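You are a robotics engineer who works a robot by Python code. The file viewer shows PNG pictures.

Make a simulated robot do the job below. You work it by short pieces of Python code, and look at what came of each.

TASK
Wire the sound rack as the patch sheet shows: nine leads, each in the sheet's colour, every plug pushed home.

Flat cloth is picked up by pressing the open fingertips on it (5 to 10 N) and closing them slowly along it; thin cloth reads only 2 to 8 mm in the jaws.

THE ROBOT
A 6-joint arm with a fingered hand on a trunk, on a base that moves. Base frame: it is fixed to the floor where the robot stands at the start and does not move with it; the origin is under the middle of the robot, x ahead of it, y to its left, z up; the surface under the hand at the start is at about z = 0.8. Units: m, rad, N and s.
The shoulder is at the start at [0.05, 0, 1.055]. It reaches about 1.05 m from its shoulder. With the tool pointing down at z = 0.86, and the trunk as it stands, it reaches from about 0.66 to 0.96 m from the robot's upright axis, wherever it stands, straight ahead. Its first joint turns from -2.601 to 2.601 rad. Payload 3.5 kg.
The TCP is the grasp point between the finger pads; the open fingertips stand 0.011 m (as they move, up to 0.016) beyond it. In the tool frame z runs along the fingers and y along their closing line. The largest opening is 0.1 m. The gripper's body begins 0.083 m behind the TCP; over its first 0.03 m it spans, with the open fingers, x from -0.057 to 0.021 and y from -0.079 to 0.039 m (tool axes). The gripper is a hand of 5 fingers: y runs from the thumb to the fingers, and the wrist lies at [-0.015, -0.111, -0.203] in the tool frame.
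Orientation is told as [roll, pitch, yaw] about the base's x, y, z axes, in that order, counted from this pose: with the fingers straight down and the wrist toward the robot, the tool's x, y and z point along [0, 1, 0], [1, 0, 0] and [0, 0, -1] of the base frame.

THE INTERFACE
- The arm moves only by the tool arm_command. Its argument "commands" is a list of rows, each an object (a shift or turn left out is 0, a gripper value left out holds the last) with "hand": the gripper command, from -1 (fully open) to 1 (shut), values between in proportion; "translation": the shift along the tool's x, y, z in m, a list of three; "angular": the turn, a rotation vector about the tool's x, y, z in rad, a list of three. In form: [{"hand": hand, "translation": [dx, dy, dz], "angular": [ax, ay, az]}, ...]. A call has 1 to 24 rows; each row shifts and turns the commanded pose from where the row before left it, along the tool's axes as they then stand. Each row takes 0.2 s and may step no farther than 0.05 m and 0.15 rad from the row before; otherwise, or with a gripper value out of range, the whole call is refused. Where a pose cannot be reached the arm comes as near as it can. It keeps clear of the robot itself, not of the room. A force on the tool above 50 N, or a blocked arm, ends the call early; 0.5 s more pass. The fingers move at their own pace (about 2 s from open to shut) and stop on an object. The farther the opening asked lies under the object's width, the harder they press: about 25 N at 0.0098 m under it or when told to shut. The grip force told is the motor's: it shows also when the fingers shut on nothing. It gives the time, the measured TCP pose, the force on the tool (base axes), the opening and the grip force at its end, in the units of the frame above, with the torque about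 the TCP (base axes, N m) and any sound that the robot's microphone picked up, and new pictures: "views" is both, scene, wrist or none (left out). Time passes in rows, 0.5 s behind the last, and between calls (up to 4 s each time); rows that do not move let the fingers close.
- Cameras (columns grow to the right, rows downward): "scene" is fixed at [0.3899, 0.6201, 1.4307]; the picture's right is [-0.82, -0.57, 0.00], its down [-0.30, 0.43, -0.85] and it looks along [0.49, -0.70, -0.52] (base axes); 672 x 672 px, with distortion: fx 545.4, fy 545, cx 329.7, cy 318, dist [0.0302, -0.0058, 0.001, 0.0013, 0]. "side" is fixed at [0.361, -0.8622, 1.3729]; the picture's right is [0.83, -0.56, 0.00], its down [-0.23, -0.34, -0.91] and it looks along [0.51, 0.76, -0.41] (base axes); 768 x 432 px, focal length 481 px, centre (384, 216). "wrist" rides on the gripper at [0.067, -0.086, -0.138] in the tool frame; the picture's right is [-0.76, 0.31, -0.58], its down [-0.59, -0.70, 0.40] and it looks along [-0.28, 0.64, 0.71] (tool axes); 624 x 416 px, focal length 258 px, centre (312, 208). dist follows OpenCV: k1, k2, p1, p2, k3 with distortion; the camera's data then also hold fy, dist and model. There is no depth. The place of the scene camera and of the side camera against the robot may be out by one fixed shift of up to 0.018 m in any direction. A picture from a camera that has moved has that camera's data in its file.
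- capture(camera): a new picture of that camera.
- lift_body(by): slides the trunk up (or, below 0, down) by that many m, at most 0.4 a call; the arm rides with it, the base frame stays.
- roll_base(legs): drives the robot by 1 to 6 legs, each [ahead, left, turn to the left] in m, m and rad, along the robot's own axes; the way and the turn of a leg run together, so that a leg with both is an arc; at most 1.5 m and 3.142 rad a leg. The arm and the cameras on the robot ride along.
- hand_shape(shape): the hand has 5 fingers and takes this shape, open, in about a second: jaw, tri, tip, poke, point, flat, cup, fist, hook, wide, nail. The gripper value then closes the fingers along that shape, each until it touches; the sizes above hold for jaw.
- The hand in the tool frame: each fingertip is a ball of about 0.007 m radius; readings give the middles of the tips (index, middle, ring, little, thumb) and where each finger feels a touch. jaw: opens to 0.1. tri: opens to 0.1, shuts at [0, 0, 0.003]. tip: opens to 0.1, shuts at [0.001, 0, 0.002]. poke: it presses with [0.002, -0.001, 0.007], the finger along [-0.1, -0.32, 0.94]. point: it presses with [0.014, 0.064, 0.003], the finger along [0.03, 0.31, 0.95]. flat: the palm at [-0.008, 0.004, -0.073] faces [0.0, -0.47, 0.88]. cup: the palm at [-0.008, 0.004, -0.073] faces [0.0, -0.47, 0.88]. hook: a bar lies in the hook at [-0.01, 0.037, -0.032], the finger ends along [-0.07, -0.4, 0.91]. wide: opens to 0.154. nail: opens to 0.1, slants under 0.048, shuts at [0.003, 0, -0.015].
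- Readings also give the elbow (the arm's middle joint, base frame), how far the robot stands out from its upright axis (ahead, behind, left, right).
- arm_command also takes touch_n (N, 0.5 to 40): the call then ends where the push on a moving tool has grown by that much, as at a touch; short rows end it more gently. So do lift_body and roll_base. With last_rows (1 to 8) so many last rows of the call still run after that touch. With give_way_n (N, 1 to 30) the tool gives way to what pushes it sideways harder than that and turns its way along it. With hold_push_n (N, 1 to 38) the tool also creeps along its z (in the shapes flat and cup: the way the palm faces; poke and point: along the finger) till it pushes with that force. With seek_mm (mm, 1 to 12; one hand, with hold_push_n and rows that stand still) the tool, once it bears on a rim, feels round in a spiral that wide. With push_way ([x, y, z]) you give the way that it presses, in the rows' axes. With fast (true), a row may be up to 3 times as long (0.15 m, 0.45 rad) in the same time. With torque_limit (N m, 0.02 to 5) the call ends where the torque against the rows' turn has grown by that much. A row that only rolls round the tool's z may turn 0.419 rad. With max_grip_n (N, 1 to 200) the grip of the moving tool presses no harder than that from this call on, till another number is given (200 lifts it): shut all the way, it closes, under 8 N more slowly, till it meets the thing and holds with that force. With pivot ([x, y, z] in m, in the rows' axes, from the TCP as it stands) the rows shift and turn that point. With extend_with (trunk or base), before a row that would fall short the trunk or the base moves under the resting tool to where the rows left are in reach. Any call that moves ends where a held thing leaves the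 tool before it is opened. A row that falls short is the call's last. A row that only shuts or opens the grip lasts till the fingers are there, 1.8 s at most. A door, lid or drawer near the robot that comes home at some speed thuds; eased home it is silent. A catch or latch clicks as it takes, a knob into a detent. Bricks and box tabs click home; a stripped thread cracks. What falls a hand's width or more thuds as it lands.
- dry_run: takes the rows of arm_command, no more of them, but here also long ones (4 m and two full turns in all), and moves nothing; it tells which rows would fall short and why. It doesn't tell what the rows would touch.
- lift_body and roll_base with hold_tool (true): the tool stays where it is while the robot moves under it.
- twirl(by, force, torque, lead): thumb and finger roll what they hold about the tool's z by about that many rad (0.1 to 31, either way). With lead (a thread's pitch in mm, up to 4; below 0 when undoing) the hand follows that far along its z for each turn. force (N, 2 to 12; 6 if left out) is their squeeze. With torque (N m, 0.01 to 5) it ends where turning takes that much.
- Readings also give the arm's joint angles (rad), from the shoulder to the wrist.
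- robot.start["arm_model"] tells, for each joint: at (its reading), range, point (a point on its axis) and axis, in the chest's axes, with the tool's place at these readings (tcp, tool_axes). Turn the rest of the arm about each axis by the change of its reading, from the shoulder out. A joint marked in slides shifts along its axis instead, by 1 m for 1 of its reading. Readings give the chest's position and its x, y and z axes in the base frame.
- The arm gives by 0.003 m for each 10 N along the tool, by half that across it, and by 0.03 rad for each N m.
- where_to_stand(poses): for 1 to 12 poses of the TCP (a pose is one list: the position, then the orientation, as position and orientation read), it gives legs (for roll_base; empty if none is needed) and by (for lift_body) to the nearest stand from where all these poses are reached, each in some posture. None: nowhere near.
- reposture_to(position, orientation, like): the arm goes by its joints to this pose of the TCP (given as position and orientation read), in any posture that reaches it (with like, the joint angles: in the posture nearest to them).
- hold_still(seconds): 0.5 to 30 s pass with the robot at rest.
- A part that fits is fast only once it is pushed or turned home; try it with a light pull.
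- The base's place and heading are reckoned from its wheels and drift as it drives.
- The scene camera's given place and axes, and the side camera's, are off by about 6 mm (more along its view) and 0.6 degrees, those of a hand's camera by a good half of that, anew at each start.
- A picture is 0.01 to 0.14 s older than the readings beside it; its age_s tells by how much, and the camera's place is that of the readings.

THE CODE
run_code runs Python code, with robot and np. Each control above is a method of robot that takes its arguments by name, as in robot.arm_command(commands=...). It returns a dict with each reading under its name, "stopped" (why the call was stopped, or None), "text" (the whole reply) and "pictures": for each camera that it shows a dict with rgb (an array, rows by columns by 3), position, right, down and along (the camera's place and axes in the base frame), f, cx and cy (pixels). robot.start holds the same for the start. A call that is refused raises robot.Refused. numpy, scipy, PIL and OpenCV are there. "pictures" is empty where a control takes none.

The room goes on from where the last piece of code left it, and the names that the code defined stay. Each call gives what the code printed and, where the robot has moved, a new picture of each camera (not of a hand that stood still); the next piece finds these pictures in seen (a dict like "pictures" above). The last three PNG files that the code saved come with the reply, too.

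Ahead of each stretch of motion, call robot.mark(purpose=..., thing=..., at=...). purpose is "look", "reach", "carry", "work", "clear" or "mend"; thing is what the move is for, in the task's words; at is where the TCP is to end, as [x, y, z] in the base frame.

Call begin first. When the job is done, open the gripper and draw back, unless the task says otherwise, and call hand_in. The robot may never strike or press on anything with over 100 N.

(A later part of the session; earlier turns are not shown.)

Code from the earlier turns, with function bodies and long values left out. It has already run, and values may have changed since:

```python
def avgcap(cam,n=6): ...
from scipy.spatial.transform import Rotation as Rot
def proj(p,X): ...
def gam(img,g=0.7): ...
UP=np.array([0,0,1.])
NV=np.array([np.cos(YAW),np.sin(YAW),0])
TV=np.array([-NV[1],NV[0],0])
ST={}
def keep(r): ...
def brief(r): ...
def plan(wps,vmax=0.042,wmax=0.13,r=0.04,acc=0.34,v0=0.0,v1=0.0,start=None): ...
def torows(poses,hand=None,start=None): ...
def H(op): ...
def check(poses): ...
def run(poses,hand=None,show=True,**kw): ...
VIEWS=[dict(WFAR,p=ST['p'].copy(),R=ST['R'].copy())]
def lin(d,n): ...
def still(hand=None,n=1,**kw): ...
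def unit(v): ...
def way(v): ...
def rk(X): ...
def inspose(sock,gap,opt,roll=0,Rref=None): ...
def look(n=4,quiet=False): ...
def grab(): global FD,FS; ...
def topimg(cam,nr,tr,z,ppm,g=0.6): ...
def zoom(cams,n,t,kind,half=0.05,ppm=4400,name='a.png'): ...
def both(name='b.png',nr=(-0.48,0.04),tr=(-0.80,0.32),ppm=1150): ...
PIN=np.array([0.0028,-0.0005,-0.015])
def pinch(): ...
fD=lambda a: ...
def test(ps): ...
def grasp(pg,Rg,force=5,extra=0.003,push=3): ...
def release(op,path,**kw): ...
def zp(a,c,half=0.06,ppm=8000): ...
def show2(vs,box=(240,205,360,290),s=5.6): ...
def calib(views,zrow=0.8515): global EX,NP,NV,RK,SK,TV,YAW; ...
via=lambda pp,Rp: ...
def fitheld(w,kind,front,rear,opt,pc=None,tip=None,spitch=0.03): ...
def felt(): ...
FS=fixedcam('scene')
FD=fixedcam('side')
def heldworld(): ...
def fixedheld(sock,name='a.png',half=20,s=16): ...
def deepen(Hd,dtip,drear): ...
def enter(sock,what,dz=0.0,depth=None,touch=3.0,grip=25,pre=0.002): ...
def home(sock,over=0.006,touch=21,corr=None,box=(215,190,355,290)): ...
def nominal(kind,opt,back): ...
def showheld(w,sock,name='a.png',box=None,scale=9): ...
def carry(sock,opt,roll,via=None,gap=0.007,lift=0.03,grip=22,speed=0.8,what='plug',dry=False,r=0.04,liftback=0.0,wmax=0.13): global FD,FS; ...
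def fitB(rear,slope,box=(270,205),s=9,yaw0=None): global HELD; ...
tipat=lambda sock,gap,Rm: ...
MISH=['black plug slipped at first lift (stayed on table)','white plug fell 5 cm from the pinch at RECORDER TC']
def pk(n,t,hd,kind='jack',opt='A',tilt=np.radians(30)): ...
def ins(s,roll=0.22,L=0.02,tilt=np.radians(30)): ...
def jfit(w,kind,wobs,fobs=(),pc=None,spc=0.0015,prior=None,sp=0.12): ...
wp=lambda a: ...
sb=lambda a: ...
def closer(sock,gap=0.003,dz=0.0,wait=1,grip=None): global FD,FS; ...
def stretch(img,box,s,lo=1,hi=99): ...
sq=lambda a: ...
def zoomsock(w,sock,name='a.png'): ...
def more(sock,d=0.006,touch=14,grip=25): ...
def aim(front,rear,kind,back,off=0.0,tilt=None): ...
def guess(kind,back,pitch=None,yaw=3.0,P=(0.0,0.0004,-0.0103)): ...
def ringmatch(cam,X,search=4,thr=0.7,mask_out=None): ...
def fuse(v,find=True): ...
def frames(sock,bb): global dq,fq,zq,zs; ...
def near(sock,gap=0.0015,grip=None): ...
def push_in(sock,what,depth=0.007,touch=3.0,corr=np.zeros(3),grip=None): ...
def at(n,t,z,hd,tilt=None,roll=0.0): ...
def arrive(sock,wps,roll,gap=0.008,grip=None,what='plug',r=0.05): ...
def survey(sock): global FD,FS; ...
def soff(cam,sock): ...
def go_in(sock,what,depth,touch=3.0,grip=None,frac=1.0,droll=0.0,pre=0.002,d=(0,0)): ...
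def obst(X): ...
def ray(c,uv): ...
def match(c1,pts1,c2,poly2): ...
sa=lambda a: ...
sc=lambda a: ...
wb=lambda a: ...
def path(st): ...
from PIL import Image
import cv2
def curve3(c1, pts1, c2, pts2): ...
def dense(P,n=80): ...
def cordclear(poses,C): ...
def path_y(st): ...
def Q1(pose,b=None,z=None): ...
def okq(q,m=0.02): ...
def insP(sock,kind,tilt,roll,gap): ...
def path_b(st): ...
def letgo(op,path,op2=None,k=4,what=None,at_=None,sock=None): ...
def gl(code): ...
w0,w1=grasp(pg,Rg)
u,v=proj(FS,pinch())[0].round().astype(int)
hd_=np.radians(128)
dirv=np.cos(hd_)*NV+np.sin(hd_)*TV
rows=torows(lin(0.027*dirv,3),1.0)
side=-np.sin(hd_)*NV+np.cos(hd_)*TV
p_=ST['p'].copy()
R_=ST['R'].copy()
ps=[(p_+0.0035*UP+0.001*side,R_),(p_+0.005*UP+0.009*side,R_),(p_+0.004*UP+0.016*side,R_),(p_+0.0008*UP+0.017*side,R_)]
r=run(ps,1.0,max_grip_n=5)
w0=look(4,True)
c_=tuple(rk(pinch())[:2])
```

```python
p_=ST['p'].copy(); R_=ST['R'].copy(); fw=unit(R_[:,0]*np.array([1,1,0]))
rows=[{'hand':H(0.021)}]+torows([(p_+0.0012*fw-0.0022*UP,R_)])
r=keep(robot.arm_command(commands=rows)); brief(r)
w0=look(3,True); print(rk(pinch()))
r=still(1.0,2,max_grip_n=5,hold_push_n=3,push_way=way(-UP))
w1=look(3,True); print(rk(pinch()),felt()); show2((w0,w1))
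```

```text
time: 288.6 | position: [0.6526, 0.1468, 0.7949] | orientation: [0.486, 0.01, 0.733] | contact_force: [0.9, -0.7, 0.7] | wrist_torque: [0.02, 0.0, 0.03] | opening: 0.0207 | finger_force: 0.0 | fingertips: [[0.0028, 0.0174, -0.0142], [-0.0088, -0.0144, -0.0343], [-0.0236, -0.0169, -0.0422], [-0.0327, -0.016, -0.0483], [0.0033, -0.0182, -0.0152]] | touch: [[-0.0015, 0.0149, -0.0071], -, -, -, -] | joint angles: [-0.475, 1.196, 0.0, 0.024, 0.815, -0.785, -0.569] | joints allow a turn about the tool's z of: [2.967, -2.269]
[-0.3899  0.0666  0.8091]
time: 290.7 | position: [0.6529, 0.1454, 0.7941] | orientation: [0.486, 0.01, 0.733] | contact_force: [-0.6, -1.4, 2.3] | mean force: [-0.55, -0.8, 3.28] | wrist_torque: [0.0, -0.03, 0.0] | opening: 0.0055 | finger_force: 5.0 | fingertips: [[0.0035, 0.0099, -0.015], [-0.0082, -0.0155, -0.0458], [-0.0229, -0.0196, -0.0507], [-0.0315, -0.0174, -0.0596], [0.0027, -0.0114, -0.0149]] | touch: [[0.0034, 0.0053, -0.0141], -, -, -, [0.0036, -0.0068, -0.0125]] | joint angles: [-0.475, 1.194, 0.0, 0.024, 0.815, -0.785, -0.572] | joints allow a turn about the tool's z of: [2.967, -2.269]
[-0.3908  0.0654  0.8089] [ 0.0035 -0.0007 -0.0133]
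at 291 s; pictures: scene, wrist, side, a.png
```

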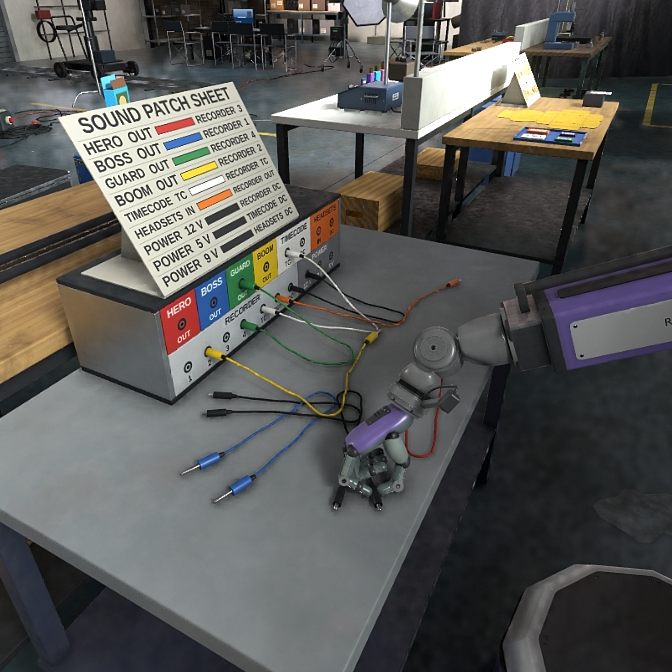

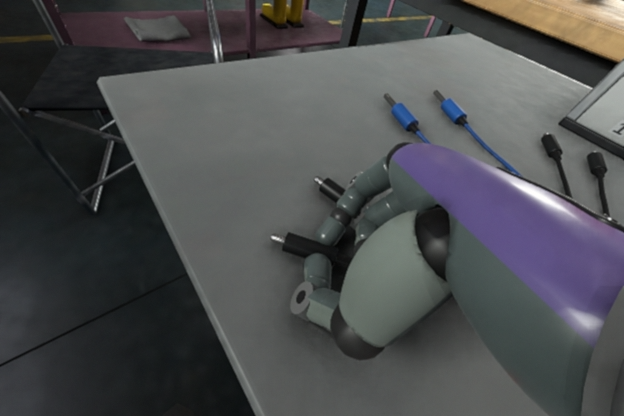

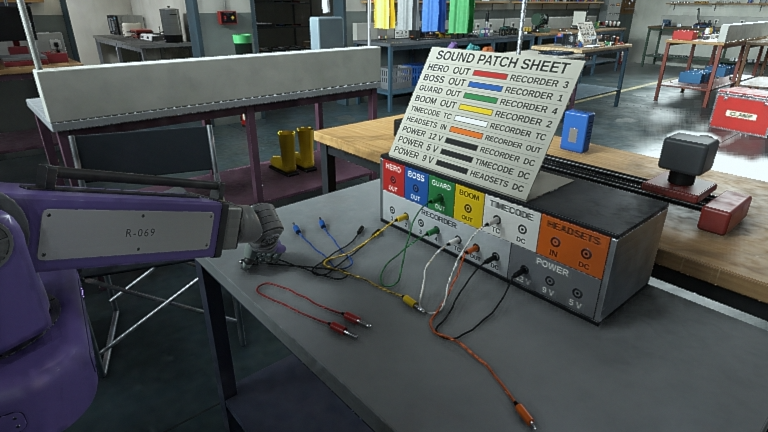

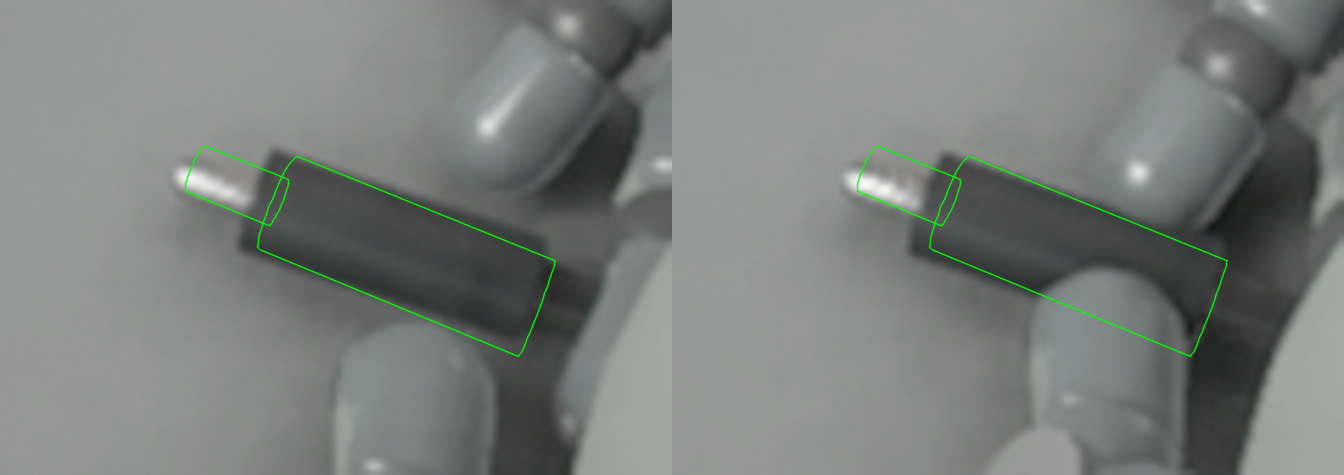

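```python
HELD=guess('dc',0.0228,yaw=2,P=(0.0005,0.0002,-0.0112))
p_=ST['p'].copy(); R_=ST['R'].copy()
tg=at(-0.425,0.26,0.90,112,28)
ps=plan([(p_+0.02*UP+0.004*TV,R_,0.22),at(-0.41,0.14,0.855,122,28)+(0.6,),tg+(0.6,)],r=0.04); Q=check(ps)
assert Q[:,3].min()>0.004
robot.mark(purpose="carry",thing="second black lead's first plug",at=[float(x) for x in tg[0]])
r=run(ps,1.0,max_grip_n=22)
w=look(4,True); print(felt()); show2((w1,w)); grab(); both()
```

```text
12 rows; clear {'rack': (0.32, 'litk'), 'sheet': (0.354, 'litk'), 'table': (0.009, 'thumbip'), 'plugs': (0.277, 'litk')} slide 0.016..0.051 q5 -0.80..-0.62 |q4| 0.80 |q6| 0.55 dq 0.14
time: 293.8 | position: [0.595, 0.3343, 0.8859] | orientation: [0.493, -0.005, 0.51] | contact_force: [0.5, 0.0, -0.6] | wrist_torque: [0.01, -0.05, 0.02] | opening: 0.0026 | finger_force: 21.8 | fingertips: [[0.0041, 0.0073, -0.0157], [-0.0086, -0.0152, -0.0489], [-0.0228, -0.0185, -0.0548], [-0.0323, -0.0166, -0.0629], [0.0033, -0.0119, -0.0146]] | touch: [[0.0025, 0.0043, -0.0122], -, -, -, [0.0038, -0.0073, -0.0121]] | joint angles: [-0.894, 1.388, 0.0, 0.047, 0.227, -0.611, 0.412] | joints allow a turn about the tool's z of: [2.618, -3.142]
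   off target mm [-1.4 -1.1  0.5] rad [ 0.006 -0.002  0.006]
[ 0.0032 -0.0015 -0.0122]
at 294 s; pictures: scene, wrist, side, a.png, b.png
```

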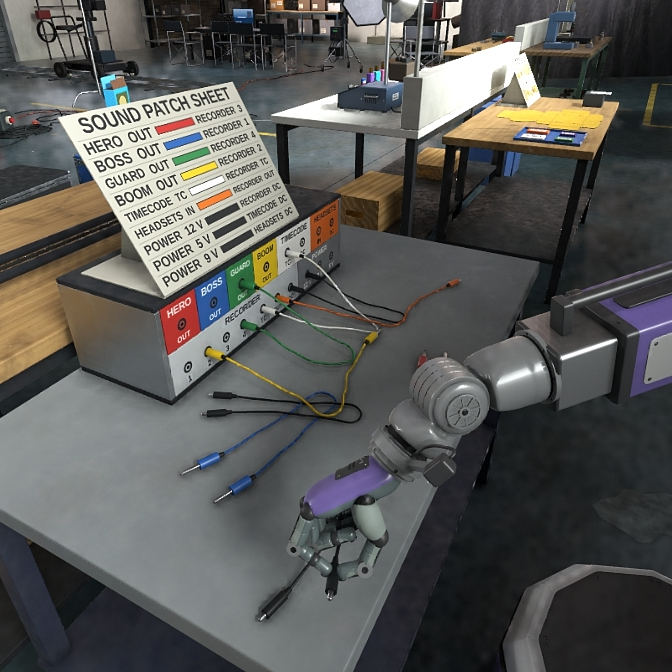

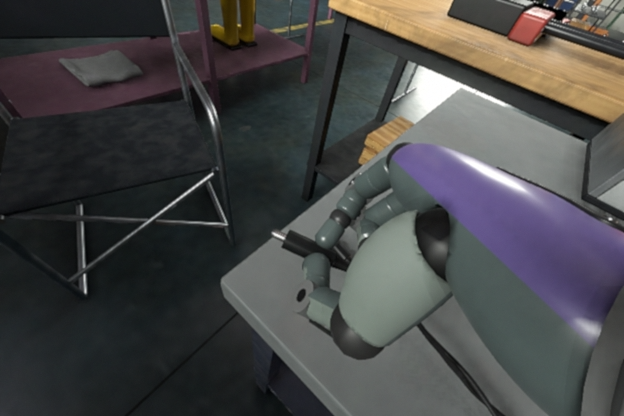

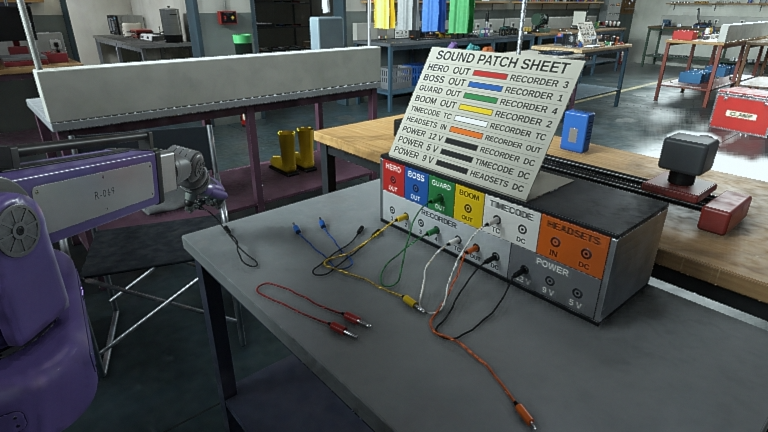

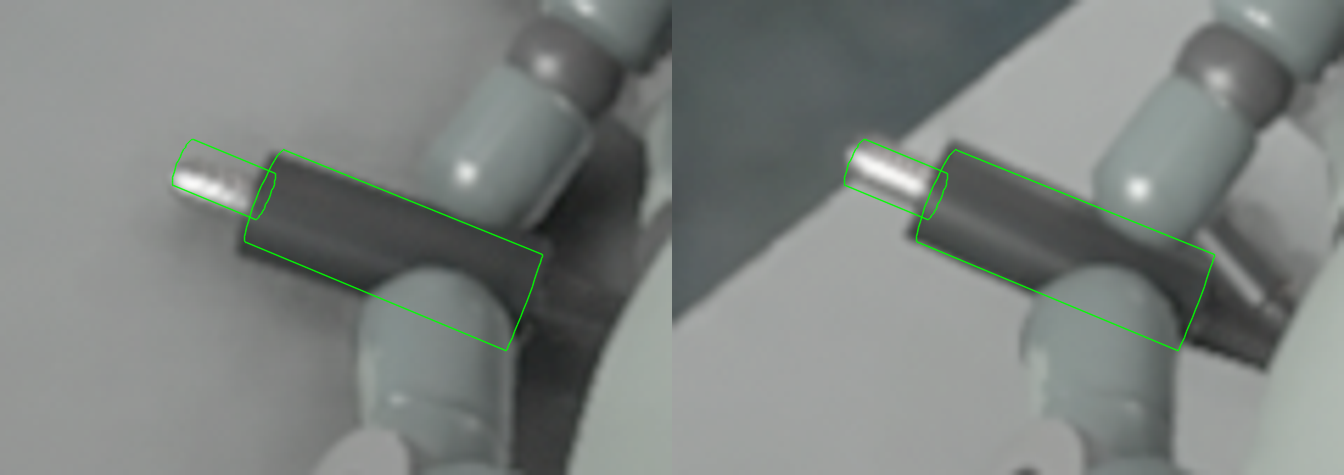

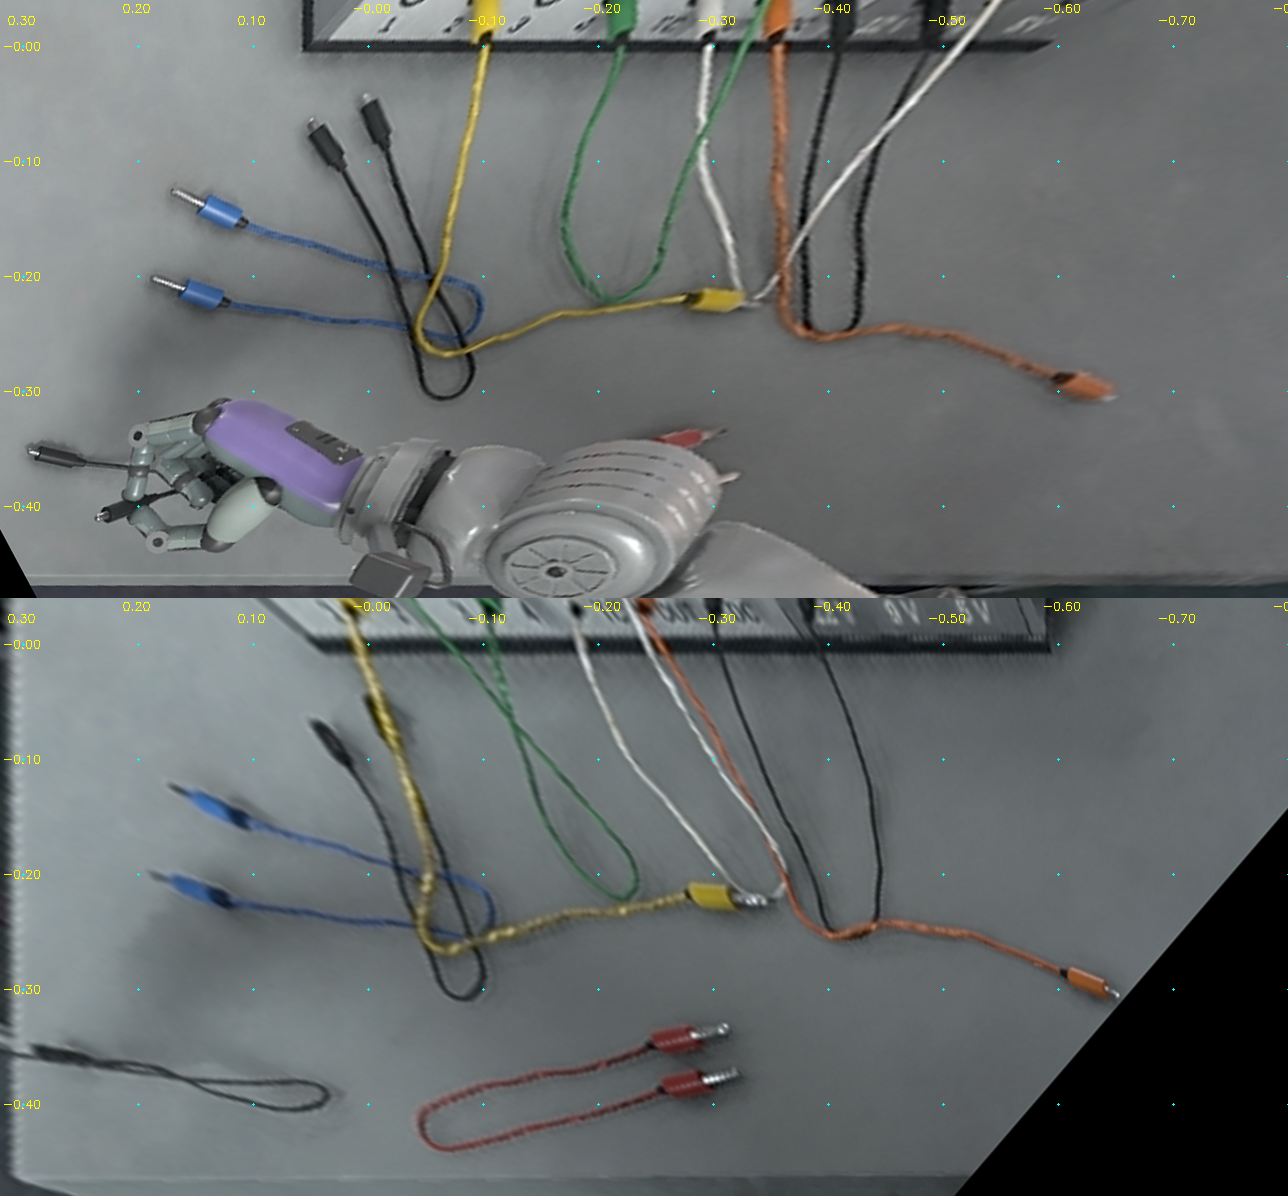

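```python
HELD=guess('dc',0.0235,yaw=2.5,P=(0.0005,0.0002,-0.0118))
tg=at(-0.315,-0.345,1.365,15,28)
ps=plan([at(-0.39,0.20,1.0,100,28)+(0.8,),at(-0.35,0.12,1.22,80,28),at(-0.33,0.07,1.37,62,28),at(-0.32,-0.12,1.37,38,28),tg],r=0.08,acc=0.2,vmax=0.047); Q=check(ps)
assert Q[:,3].min()>0.004 and abs(Q[:,5]).max()<2.0
robot.mark(purpose="carry",thing="second black lead's first plug",at=[float(x) for x in inspose('P5',0.008,'A',0.26)[0]])
r=run(ps,1.0,max_grip_n=22)
w=look(4,True); print(felt()); show2((w1,w))
```

```text
25 rows; clear {'rack': (0.354, 'idxpip'), 'sheet': (0.366, 'litk'), 'table': (0.099, 'thumbip'), 'plugs': (0.391, 'litk')} slide 0.014..0.105 q5 -1.65..-0.62 |q4| 0.48 |q6| 1.23 dq 0.09
time: 300.1 | position: [0.785, -0.2498, 1.3509] | orientation: [0.489, 0.0, -1.188] | contact_force: [0.5, 0.5, -0.2] | wrist_torque: [0.03, -0.01, 0.01] | opening: 0.0 | finger_force: 14.6 | fingertips: [[0.0044, 0.0028, -0.0187], [-0.0085, -0.0143, -0.0488], [-0.0232, -0.02, -0.0557], [-0.0323, -0.0171, -0.0627], [0.0021, -0.0062, -0.0155]] | joint angles: [-0.082, 2.293, 0.0, 0.079, -0.478, -1.634, 1.236] | joints allow a turn about the tool's z of: [0.524, -2.094] | heard: thud | stopped in row 1: the held thing left the tool; the commanded pose is now the measured one
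   off target mm [0.8 5.3 0.5] rad [ 0.    -0.     0.001]
[ 0.0059 -0.0011 -0.0104]
at 300 s; pictures: scene, wrist, side, a.png
```

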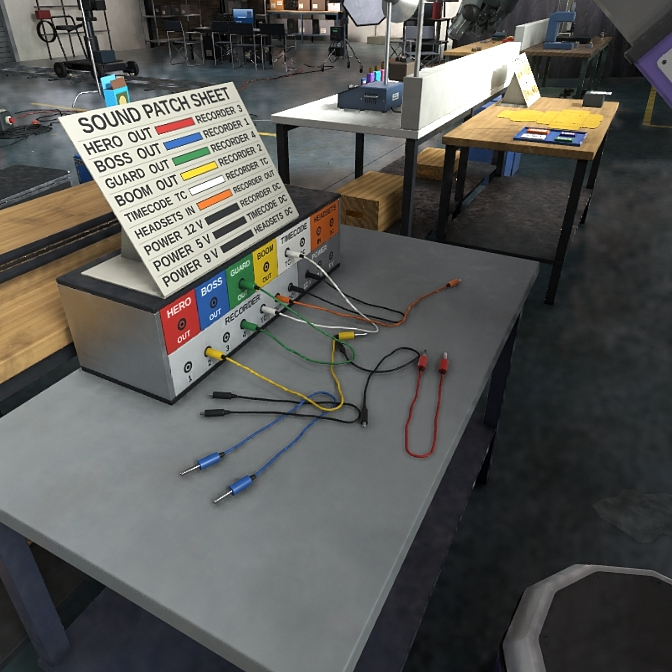

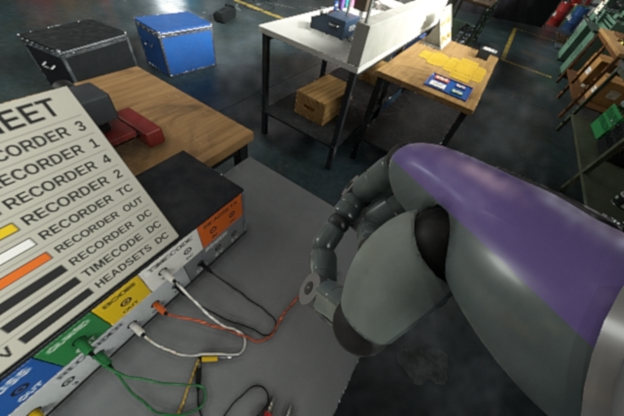

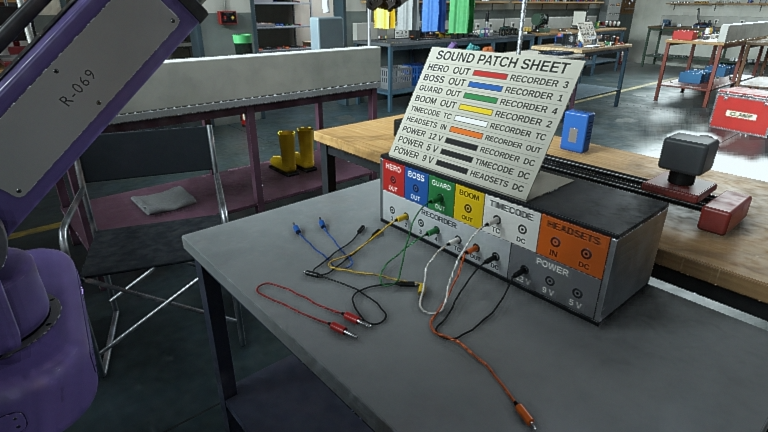

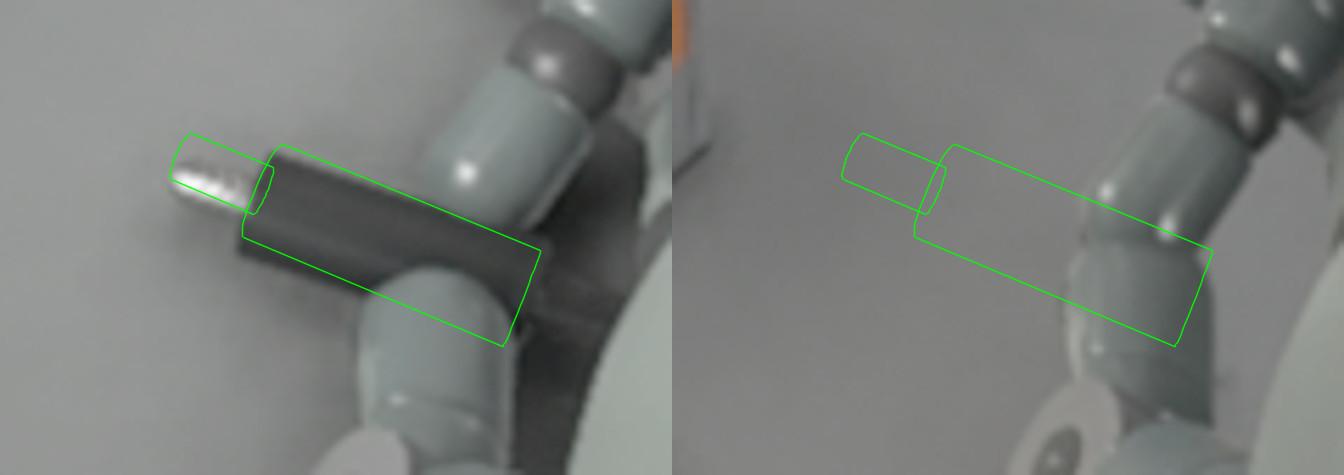

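```python
MISH.append('second black lead slipped out of the pinch while hanging, fell ~55 cm onto the table'); print(MISH)
r=keep(robot.hold_still(seconds=0.5)) if False else None
grab(); FS['rgb']=avgcap('scene',8)['rgb']; FD['rgb']=avgcap('side',8)['rgb']; both('b.png',nr=(-0.46,0.0),tr=(-0.45,0.2),ppm=1700)
w=look(8); im=topimg(w['cam']|{'rgb':gam(w['rgb'])},(-0.42,-0.05),(-0.5,-0.1),0.806,2600); Image.fromarray(im).save('a.png')
```

```text
['black plug slipped at first lift (stayed on table)', 'white plug fell 5 cm from the pinch at RECORDER TC', 'orange plug slipped out of the pinch ~30 cm up while its cord was drawn from under the blue one; it fell on the table (thud); blue lead shifted a few cm', 'second black lead slipped out of the pinch while hanging, fell ~55 cm onto the table']
look: socks ['BOSS', 'BOOM', 'TC_DC', 'HS_IN', 'HS_DC', 'R3', 'P9', 'P5'] d [ 0.2 -0.1 -0.   0.2  0.3 -0. ] res [0.21 0.28 0.1  0.04 0.07 0.4  0.06 0.06]
at 300 s; pictures: b.png, a.png
```

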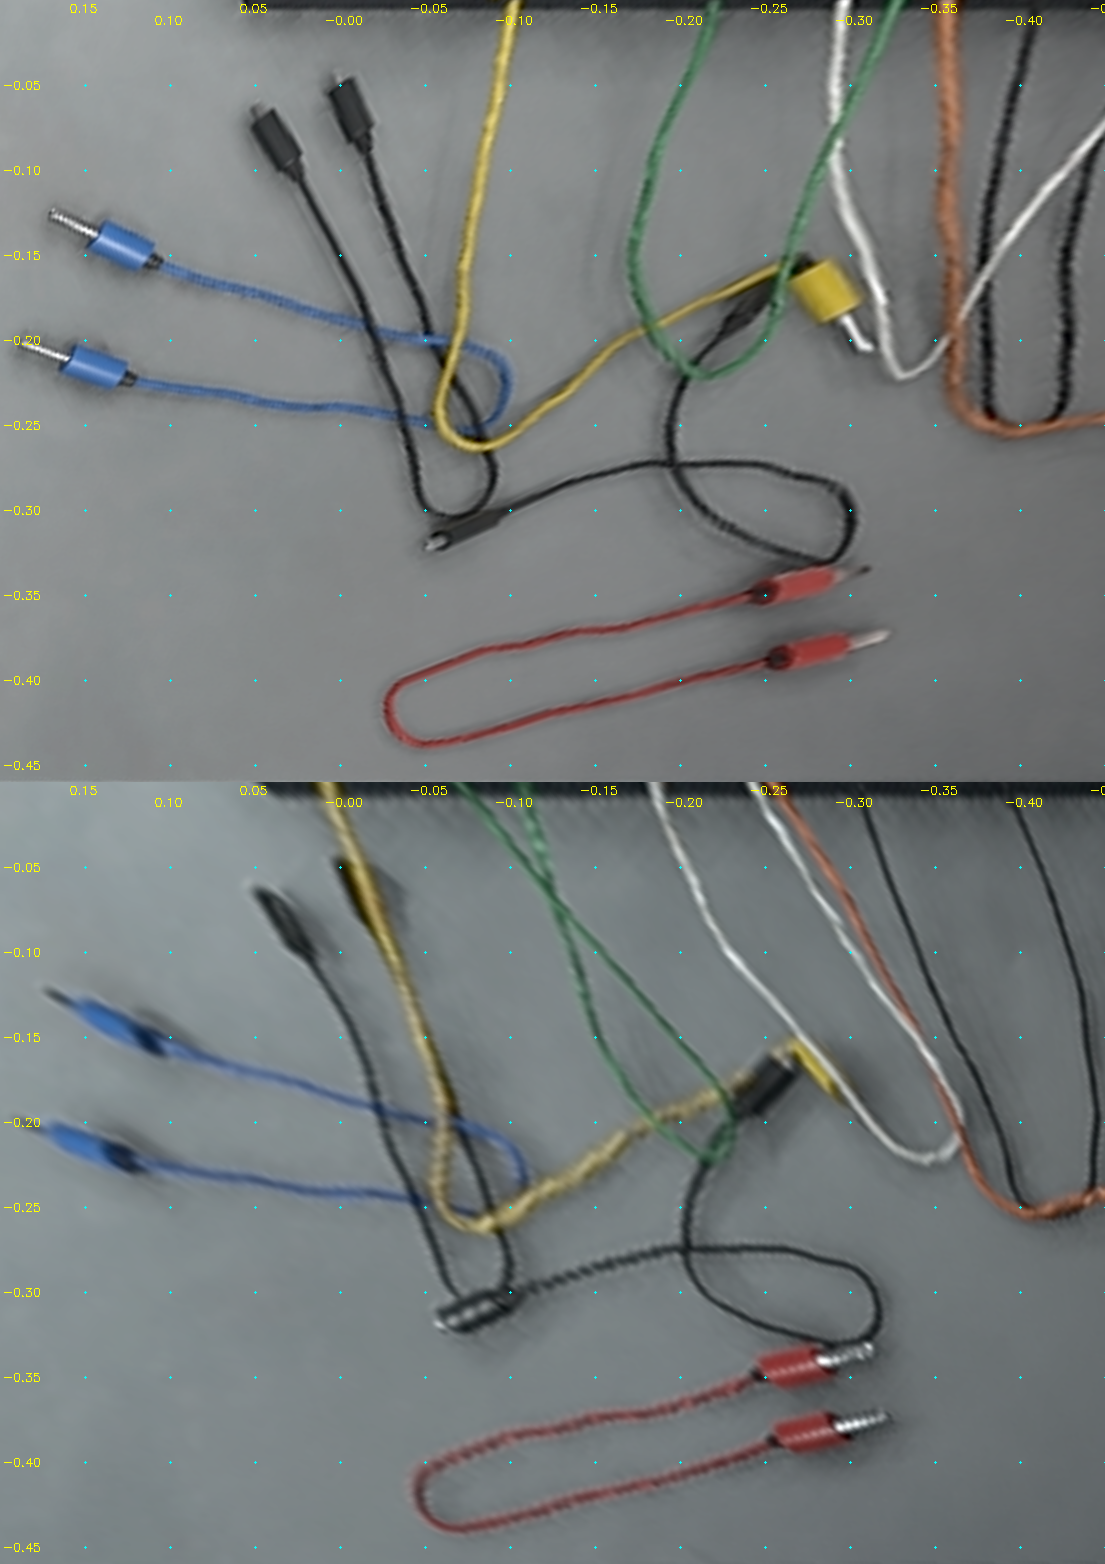

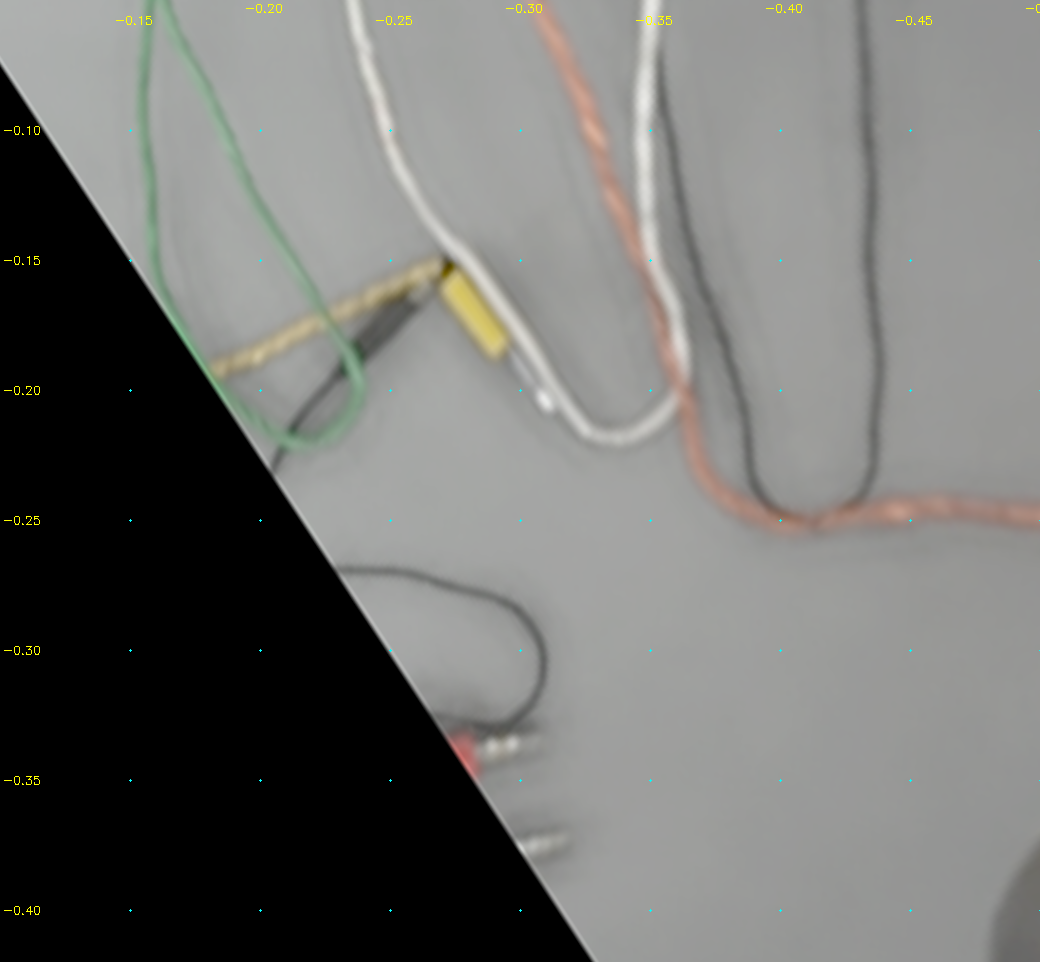

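```python
c_=(-0.30,-0.09); zoom([FS,FD],*c_,'dc',0.06,6400,'b.png')
pg,Rg=aim((-0.316,-0.062),(-0.306,-0.091),'dc',0.021); fw=unit(Rg[:,0]*np.array([1,1,0]))
ph=pg-0.03*fw
ps=plan([at(-0.29,-0.24,1.15,70,28),(ph+0.12*UP+0.01*NV,Rg),(ph+0.018*UP,Rg,0.6)],r=0.08,vmax=0.048); Q=check(ps+[(ph,Rg),(pg,Rg)])
```

```text
21 rows; clear {'rack': (0.234, 'idxpip'), 'sheet': (0.238, 'idxpip'), 'table': (0.001, 'thumbip'), 'plugs': (0.186, 'litk')} slide -0.023..0.073 q5 -1.62..-0.80 |q4| 0.83 |q6| 1.22 dq 0.15
at 300 s; pictures: b.png
```

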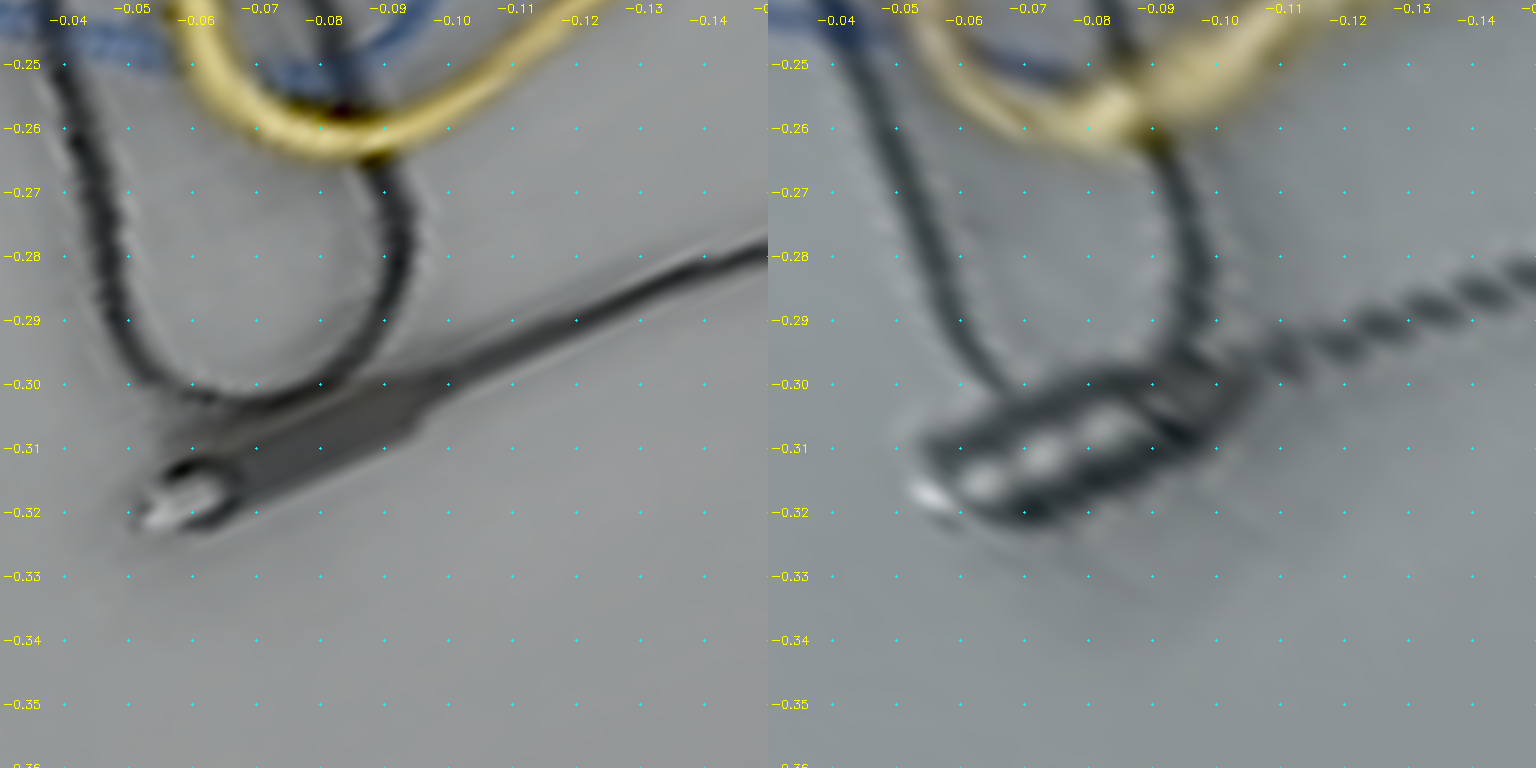

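```python
pg,Rg=aim((-0.317,-0.0615),(-0.305,-0.0897),'dc',0.021); fw=unit(Rg[:,0]*np.array([1,1,0]))
ph=pg-0.028*fw
ps=plan([at(-0.265,-0.22,1.16,85,28),(ph+0.11*UP+0.015*NV,Rg),(ph+0.018*UP,Rg,0.6)],r=0.08,vmax=0.048); Q=check(ps+[(ph,Rg),(pg,Rg)])
assert Q[:,3].min()>0.004
robot.mark(purpose="mend",thing="second black lead's first plug",at=[float(x) for x in pg])
r=run(ps,H(0.020))
w=look(6); c_=(-0.305,-0.085); zoom([w['cam']|{'rgb':gam(w['rgb'])}],*c_,'dc',0.06,8000); print(rk(pinch()))
```

```text
23 rows; clear {'rack': (0.222, 'idxpip'), 'sheet': (0.226, 'idxpip'), 'table': (0.001, 'thumbip'), 'plugs': (0.174, 'litk')} slide 0.014..0.074 q5 -1.62..-0.86 |q4| 0.84 |q6| 1.21 dq 0.14
time: 305.2 | position: [0.7666, -0.0113, 0.8124] | orientation: [0.494, 0.001, 0.526] | contact_force: [0.6, -0.2, 0.5] | wrist_torque: [0.0, 0.03, 0.0] | opening: 0.0196 | finger_force: 0.0 | fingertips: [[0.0036, 0.0172, -0.014], [-0.0087, -0.0108, -0.0323], [-0.024, -0.0175, -0.0395], [-0.0326, -0.0159, -0.0493], [0.003, -0.0171, -0.0148]] | joint angles: [-0.12, 1.246, 0.0, 0.049, 0.829, -0.923, -0.654] | joints allow a turn about the tool's z of: [2.793, -1.92]
   off target mm [0.1 2.1 0.5] rad [0.004 0.004 0.004]
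look: socks ['R1', 'R3'] d [-0.5 -1.6  1.1  0.4 -1.8 -2.5] res [0.12 0.15]
[-0.2982 -0.1062  0.828 ]
at 305 s; pictures: scene, wrist, side, a.png
```

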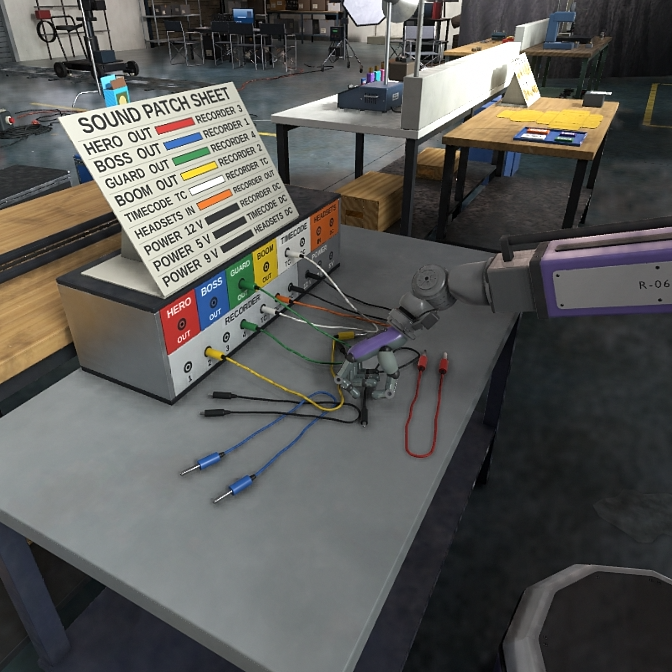

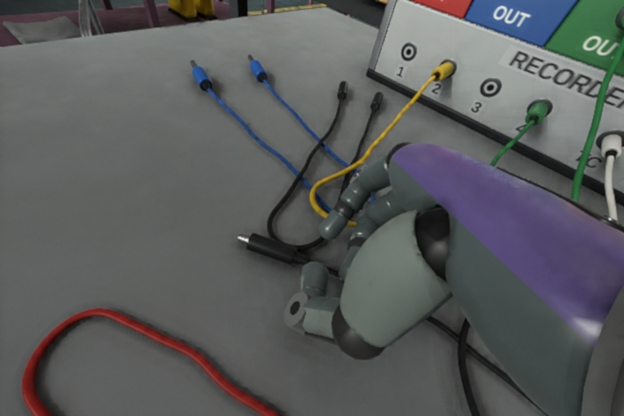

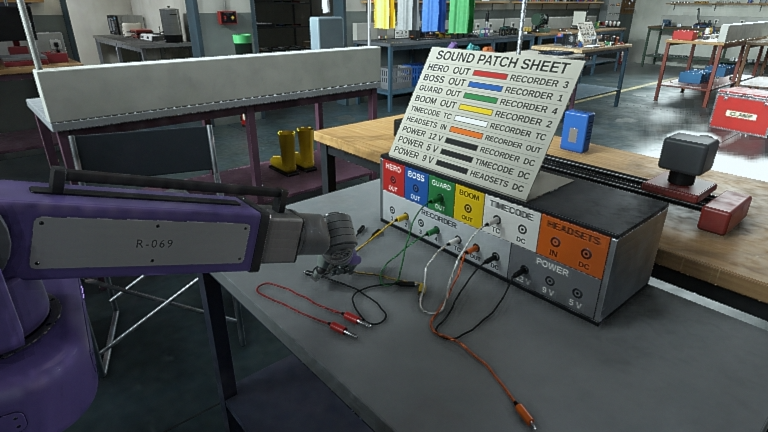

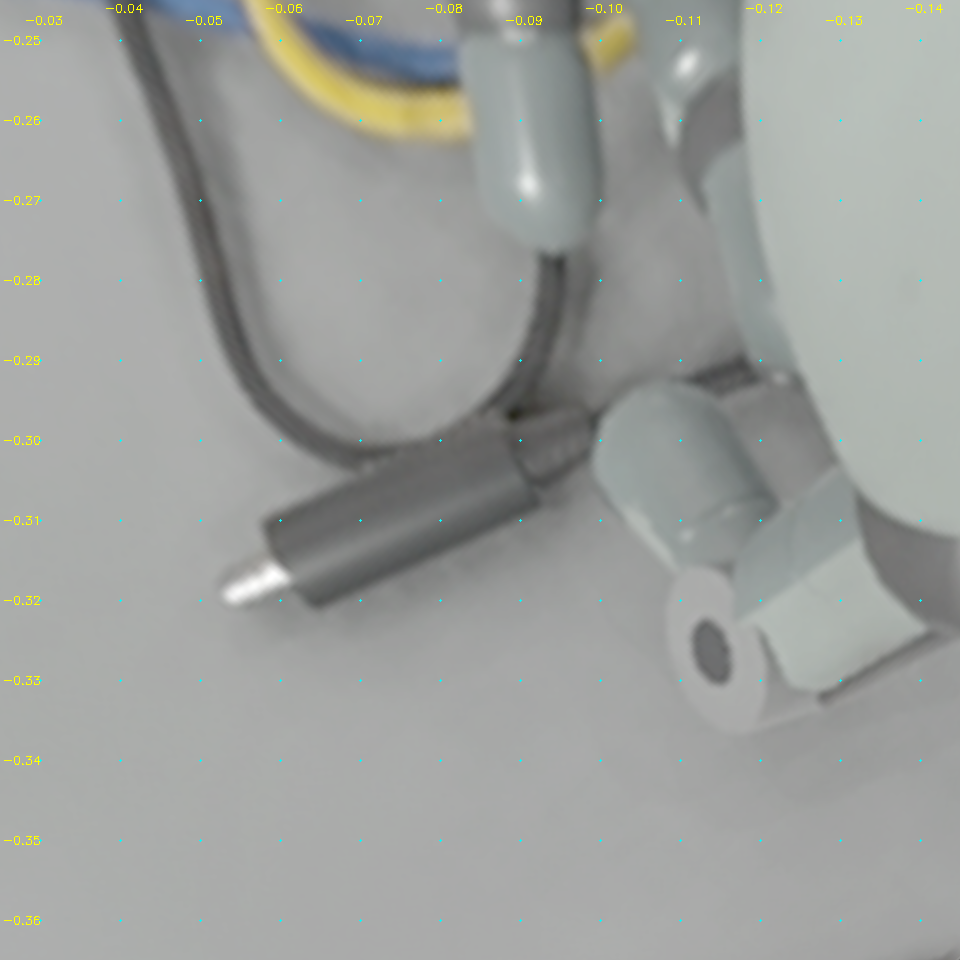

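```python
pg,Rg=aim(zp((290,566),c_),zp((522,463),c_),'dc',0.0215); fw=unit(Rg[:,0]*np.array([1,1,0]))
ph=pg-0.036*fw; z0=ST['p'][2]; zt=pg[2]+0.0012
ps=[(np.r_[ph[:2],z0-0.006],Rg),(np.r_[ph[:2],zt+0.005],Rg),(np.r_[ph[:2],zt+0.001],Rg)]+[(np.r_[(ph+fw*s)[:2],zt],Rg) for s in (0.003,0.012,0.022,0.031,0.036)]
r=run(ps)
w0=look(4,True); print(rk(pinch())); zoom([w0['cam']|{'rgb':gam(w0['rgb'])}],*c_,'dc',0.06,8000,'b.png')
HELD=guess('dc',0.0215,yaw=2,P=(0.0005,0.0002,-0.0122)); show2((w0,w0))
```

```text
time: 307.0 | position: [0.7561, 0.014, 0.7937] | orientation: [0.488, 0.0, 0.539] | contact_force: [-0.4, 0.2, 0.7] | wrist_torque: [-0.06, -0.05, 0.0] | opening: 0.0195 | finger_force: 0.0 | fingertips: [[0.0036, 0.0172, -0.014], [-0.0087, -0.0108, -0.0323], [-0.024, -0.0175, -0.0395], [-0.0326, -0.0159, -0.0493], [0.003, -0.0171, -0.0148]] | joint angles: [-0.173, 1.211, 0.0, 0.051, 0.838, -0.867, -0.654] | joints allow a turn about the tool's z of: [2.793, -2.094]
   off target mm [ 1.6  3.5 -1.4] rad [-0.001 -0.     0.001]
[-0.3055 -0.0802  0.8091]
at 307 s; pictures: scene, wrist, side, b.png, a.png
```

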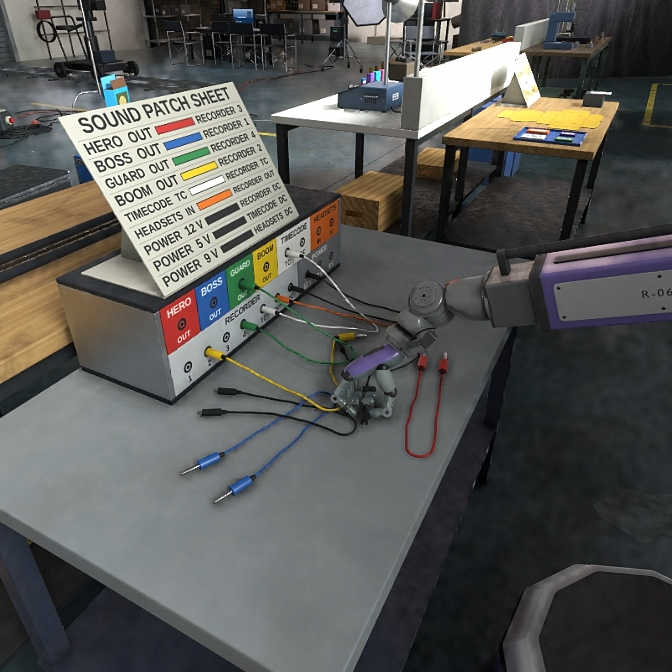

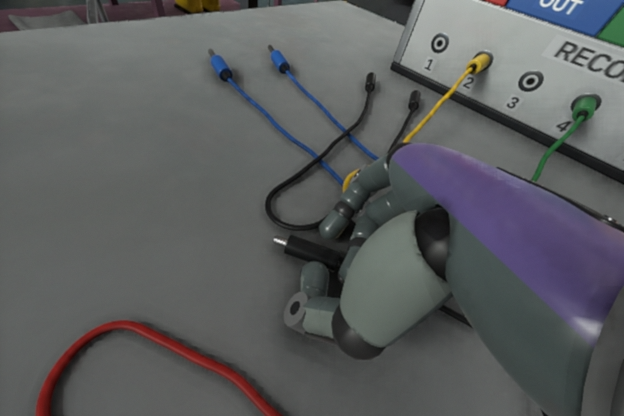

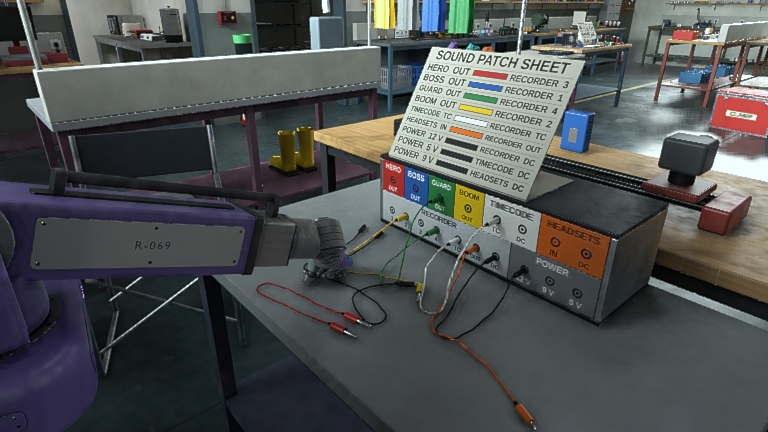

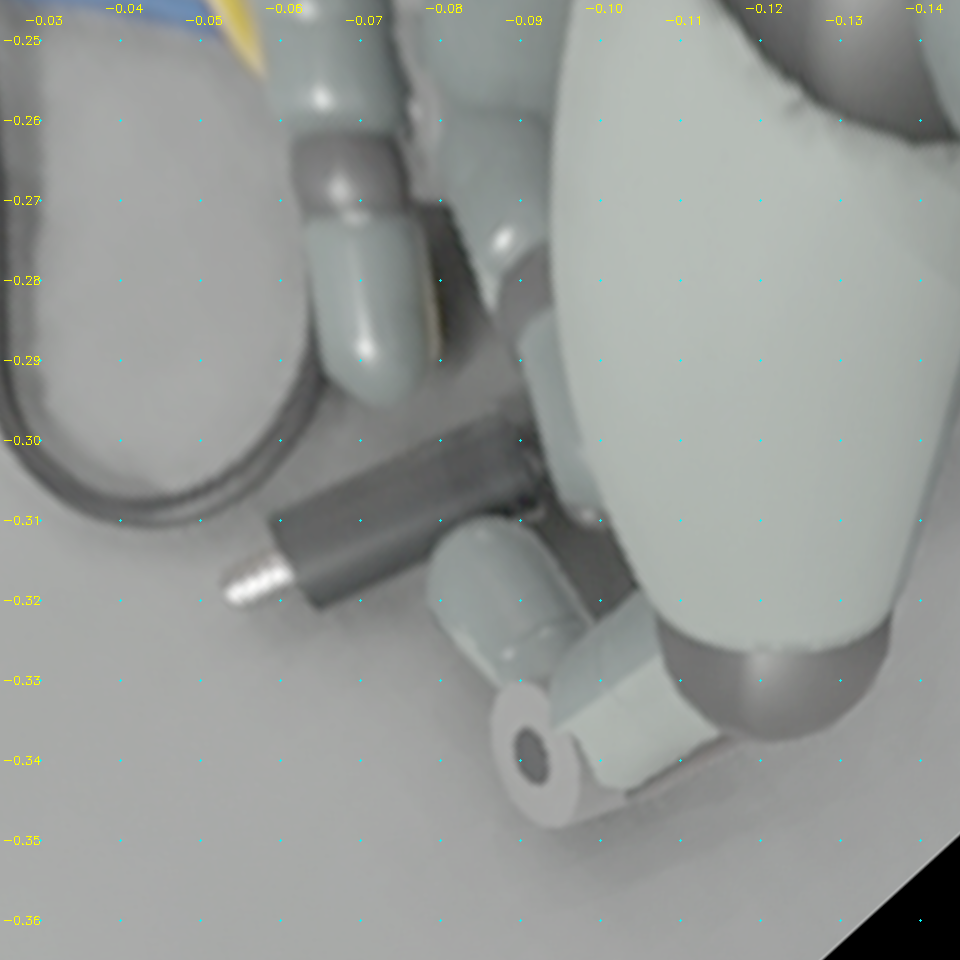

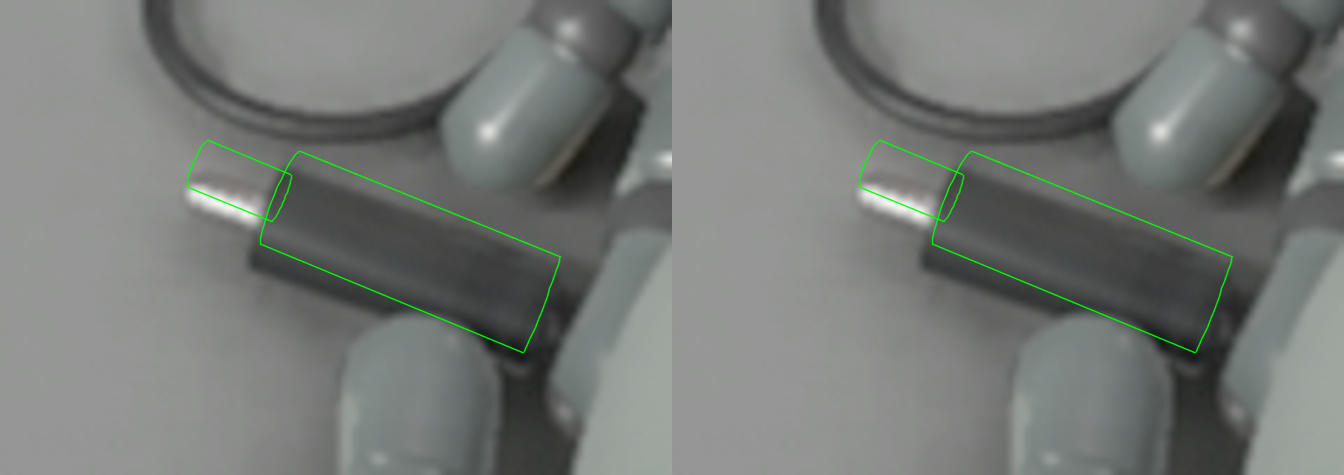

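```python
r=still(1.0,2,max_grip_n=5,hold_push_n=3,push_way=way(-UP))
w1=look(4,True); print(rk(pinch()),felt()); show2((w0,w1))
```

```text
time: 309.0 | position: [0.7559, 0.014, 0.7934] | orientation: [0.488, 0.0, 0.538] | contact_force: [-0.2, -1.1, 3.9] | mean force: [0.04, -1.09, 3.84] | wrist_torque: [0.0, 0.02, 0.02] | opening: 0.0054 | finger_force: 5.1 | fingertips: [[0.0042, 0.01, -0.0142], [-0.0075, -0.0159, -0.0434], [-0.023, -0.0189, -0.0506], [-0.0315, -0.0183, -0.0595], [0.0032, -0.0121, -0.015]] | touch: [[0.0032, 0.0058, -0.0138], -, -, -, [0.0024, -0.0061, -0.0141]] | joint angles: [-0.173, 1.21, 0.0, 0.051, 0.84, -0.867, -0.656] | joints allow a turn about the tool's z of: [2.793, -2.094]
[-0.3057 -0.08    0.8089] [ 0.0028 -0.0002 -0.014 ]
at 309 s; pictures: scene, wrist, side, a.png
```

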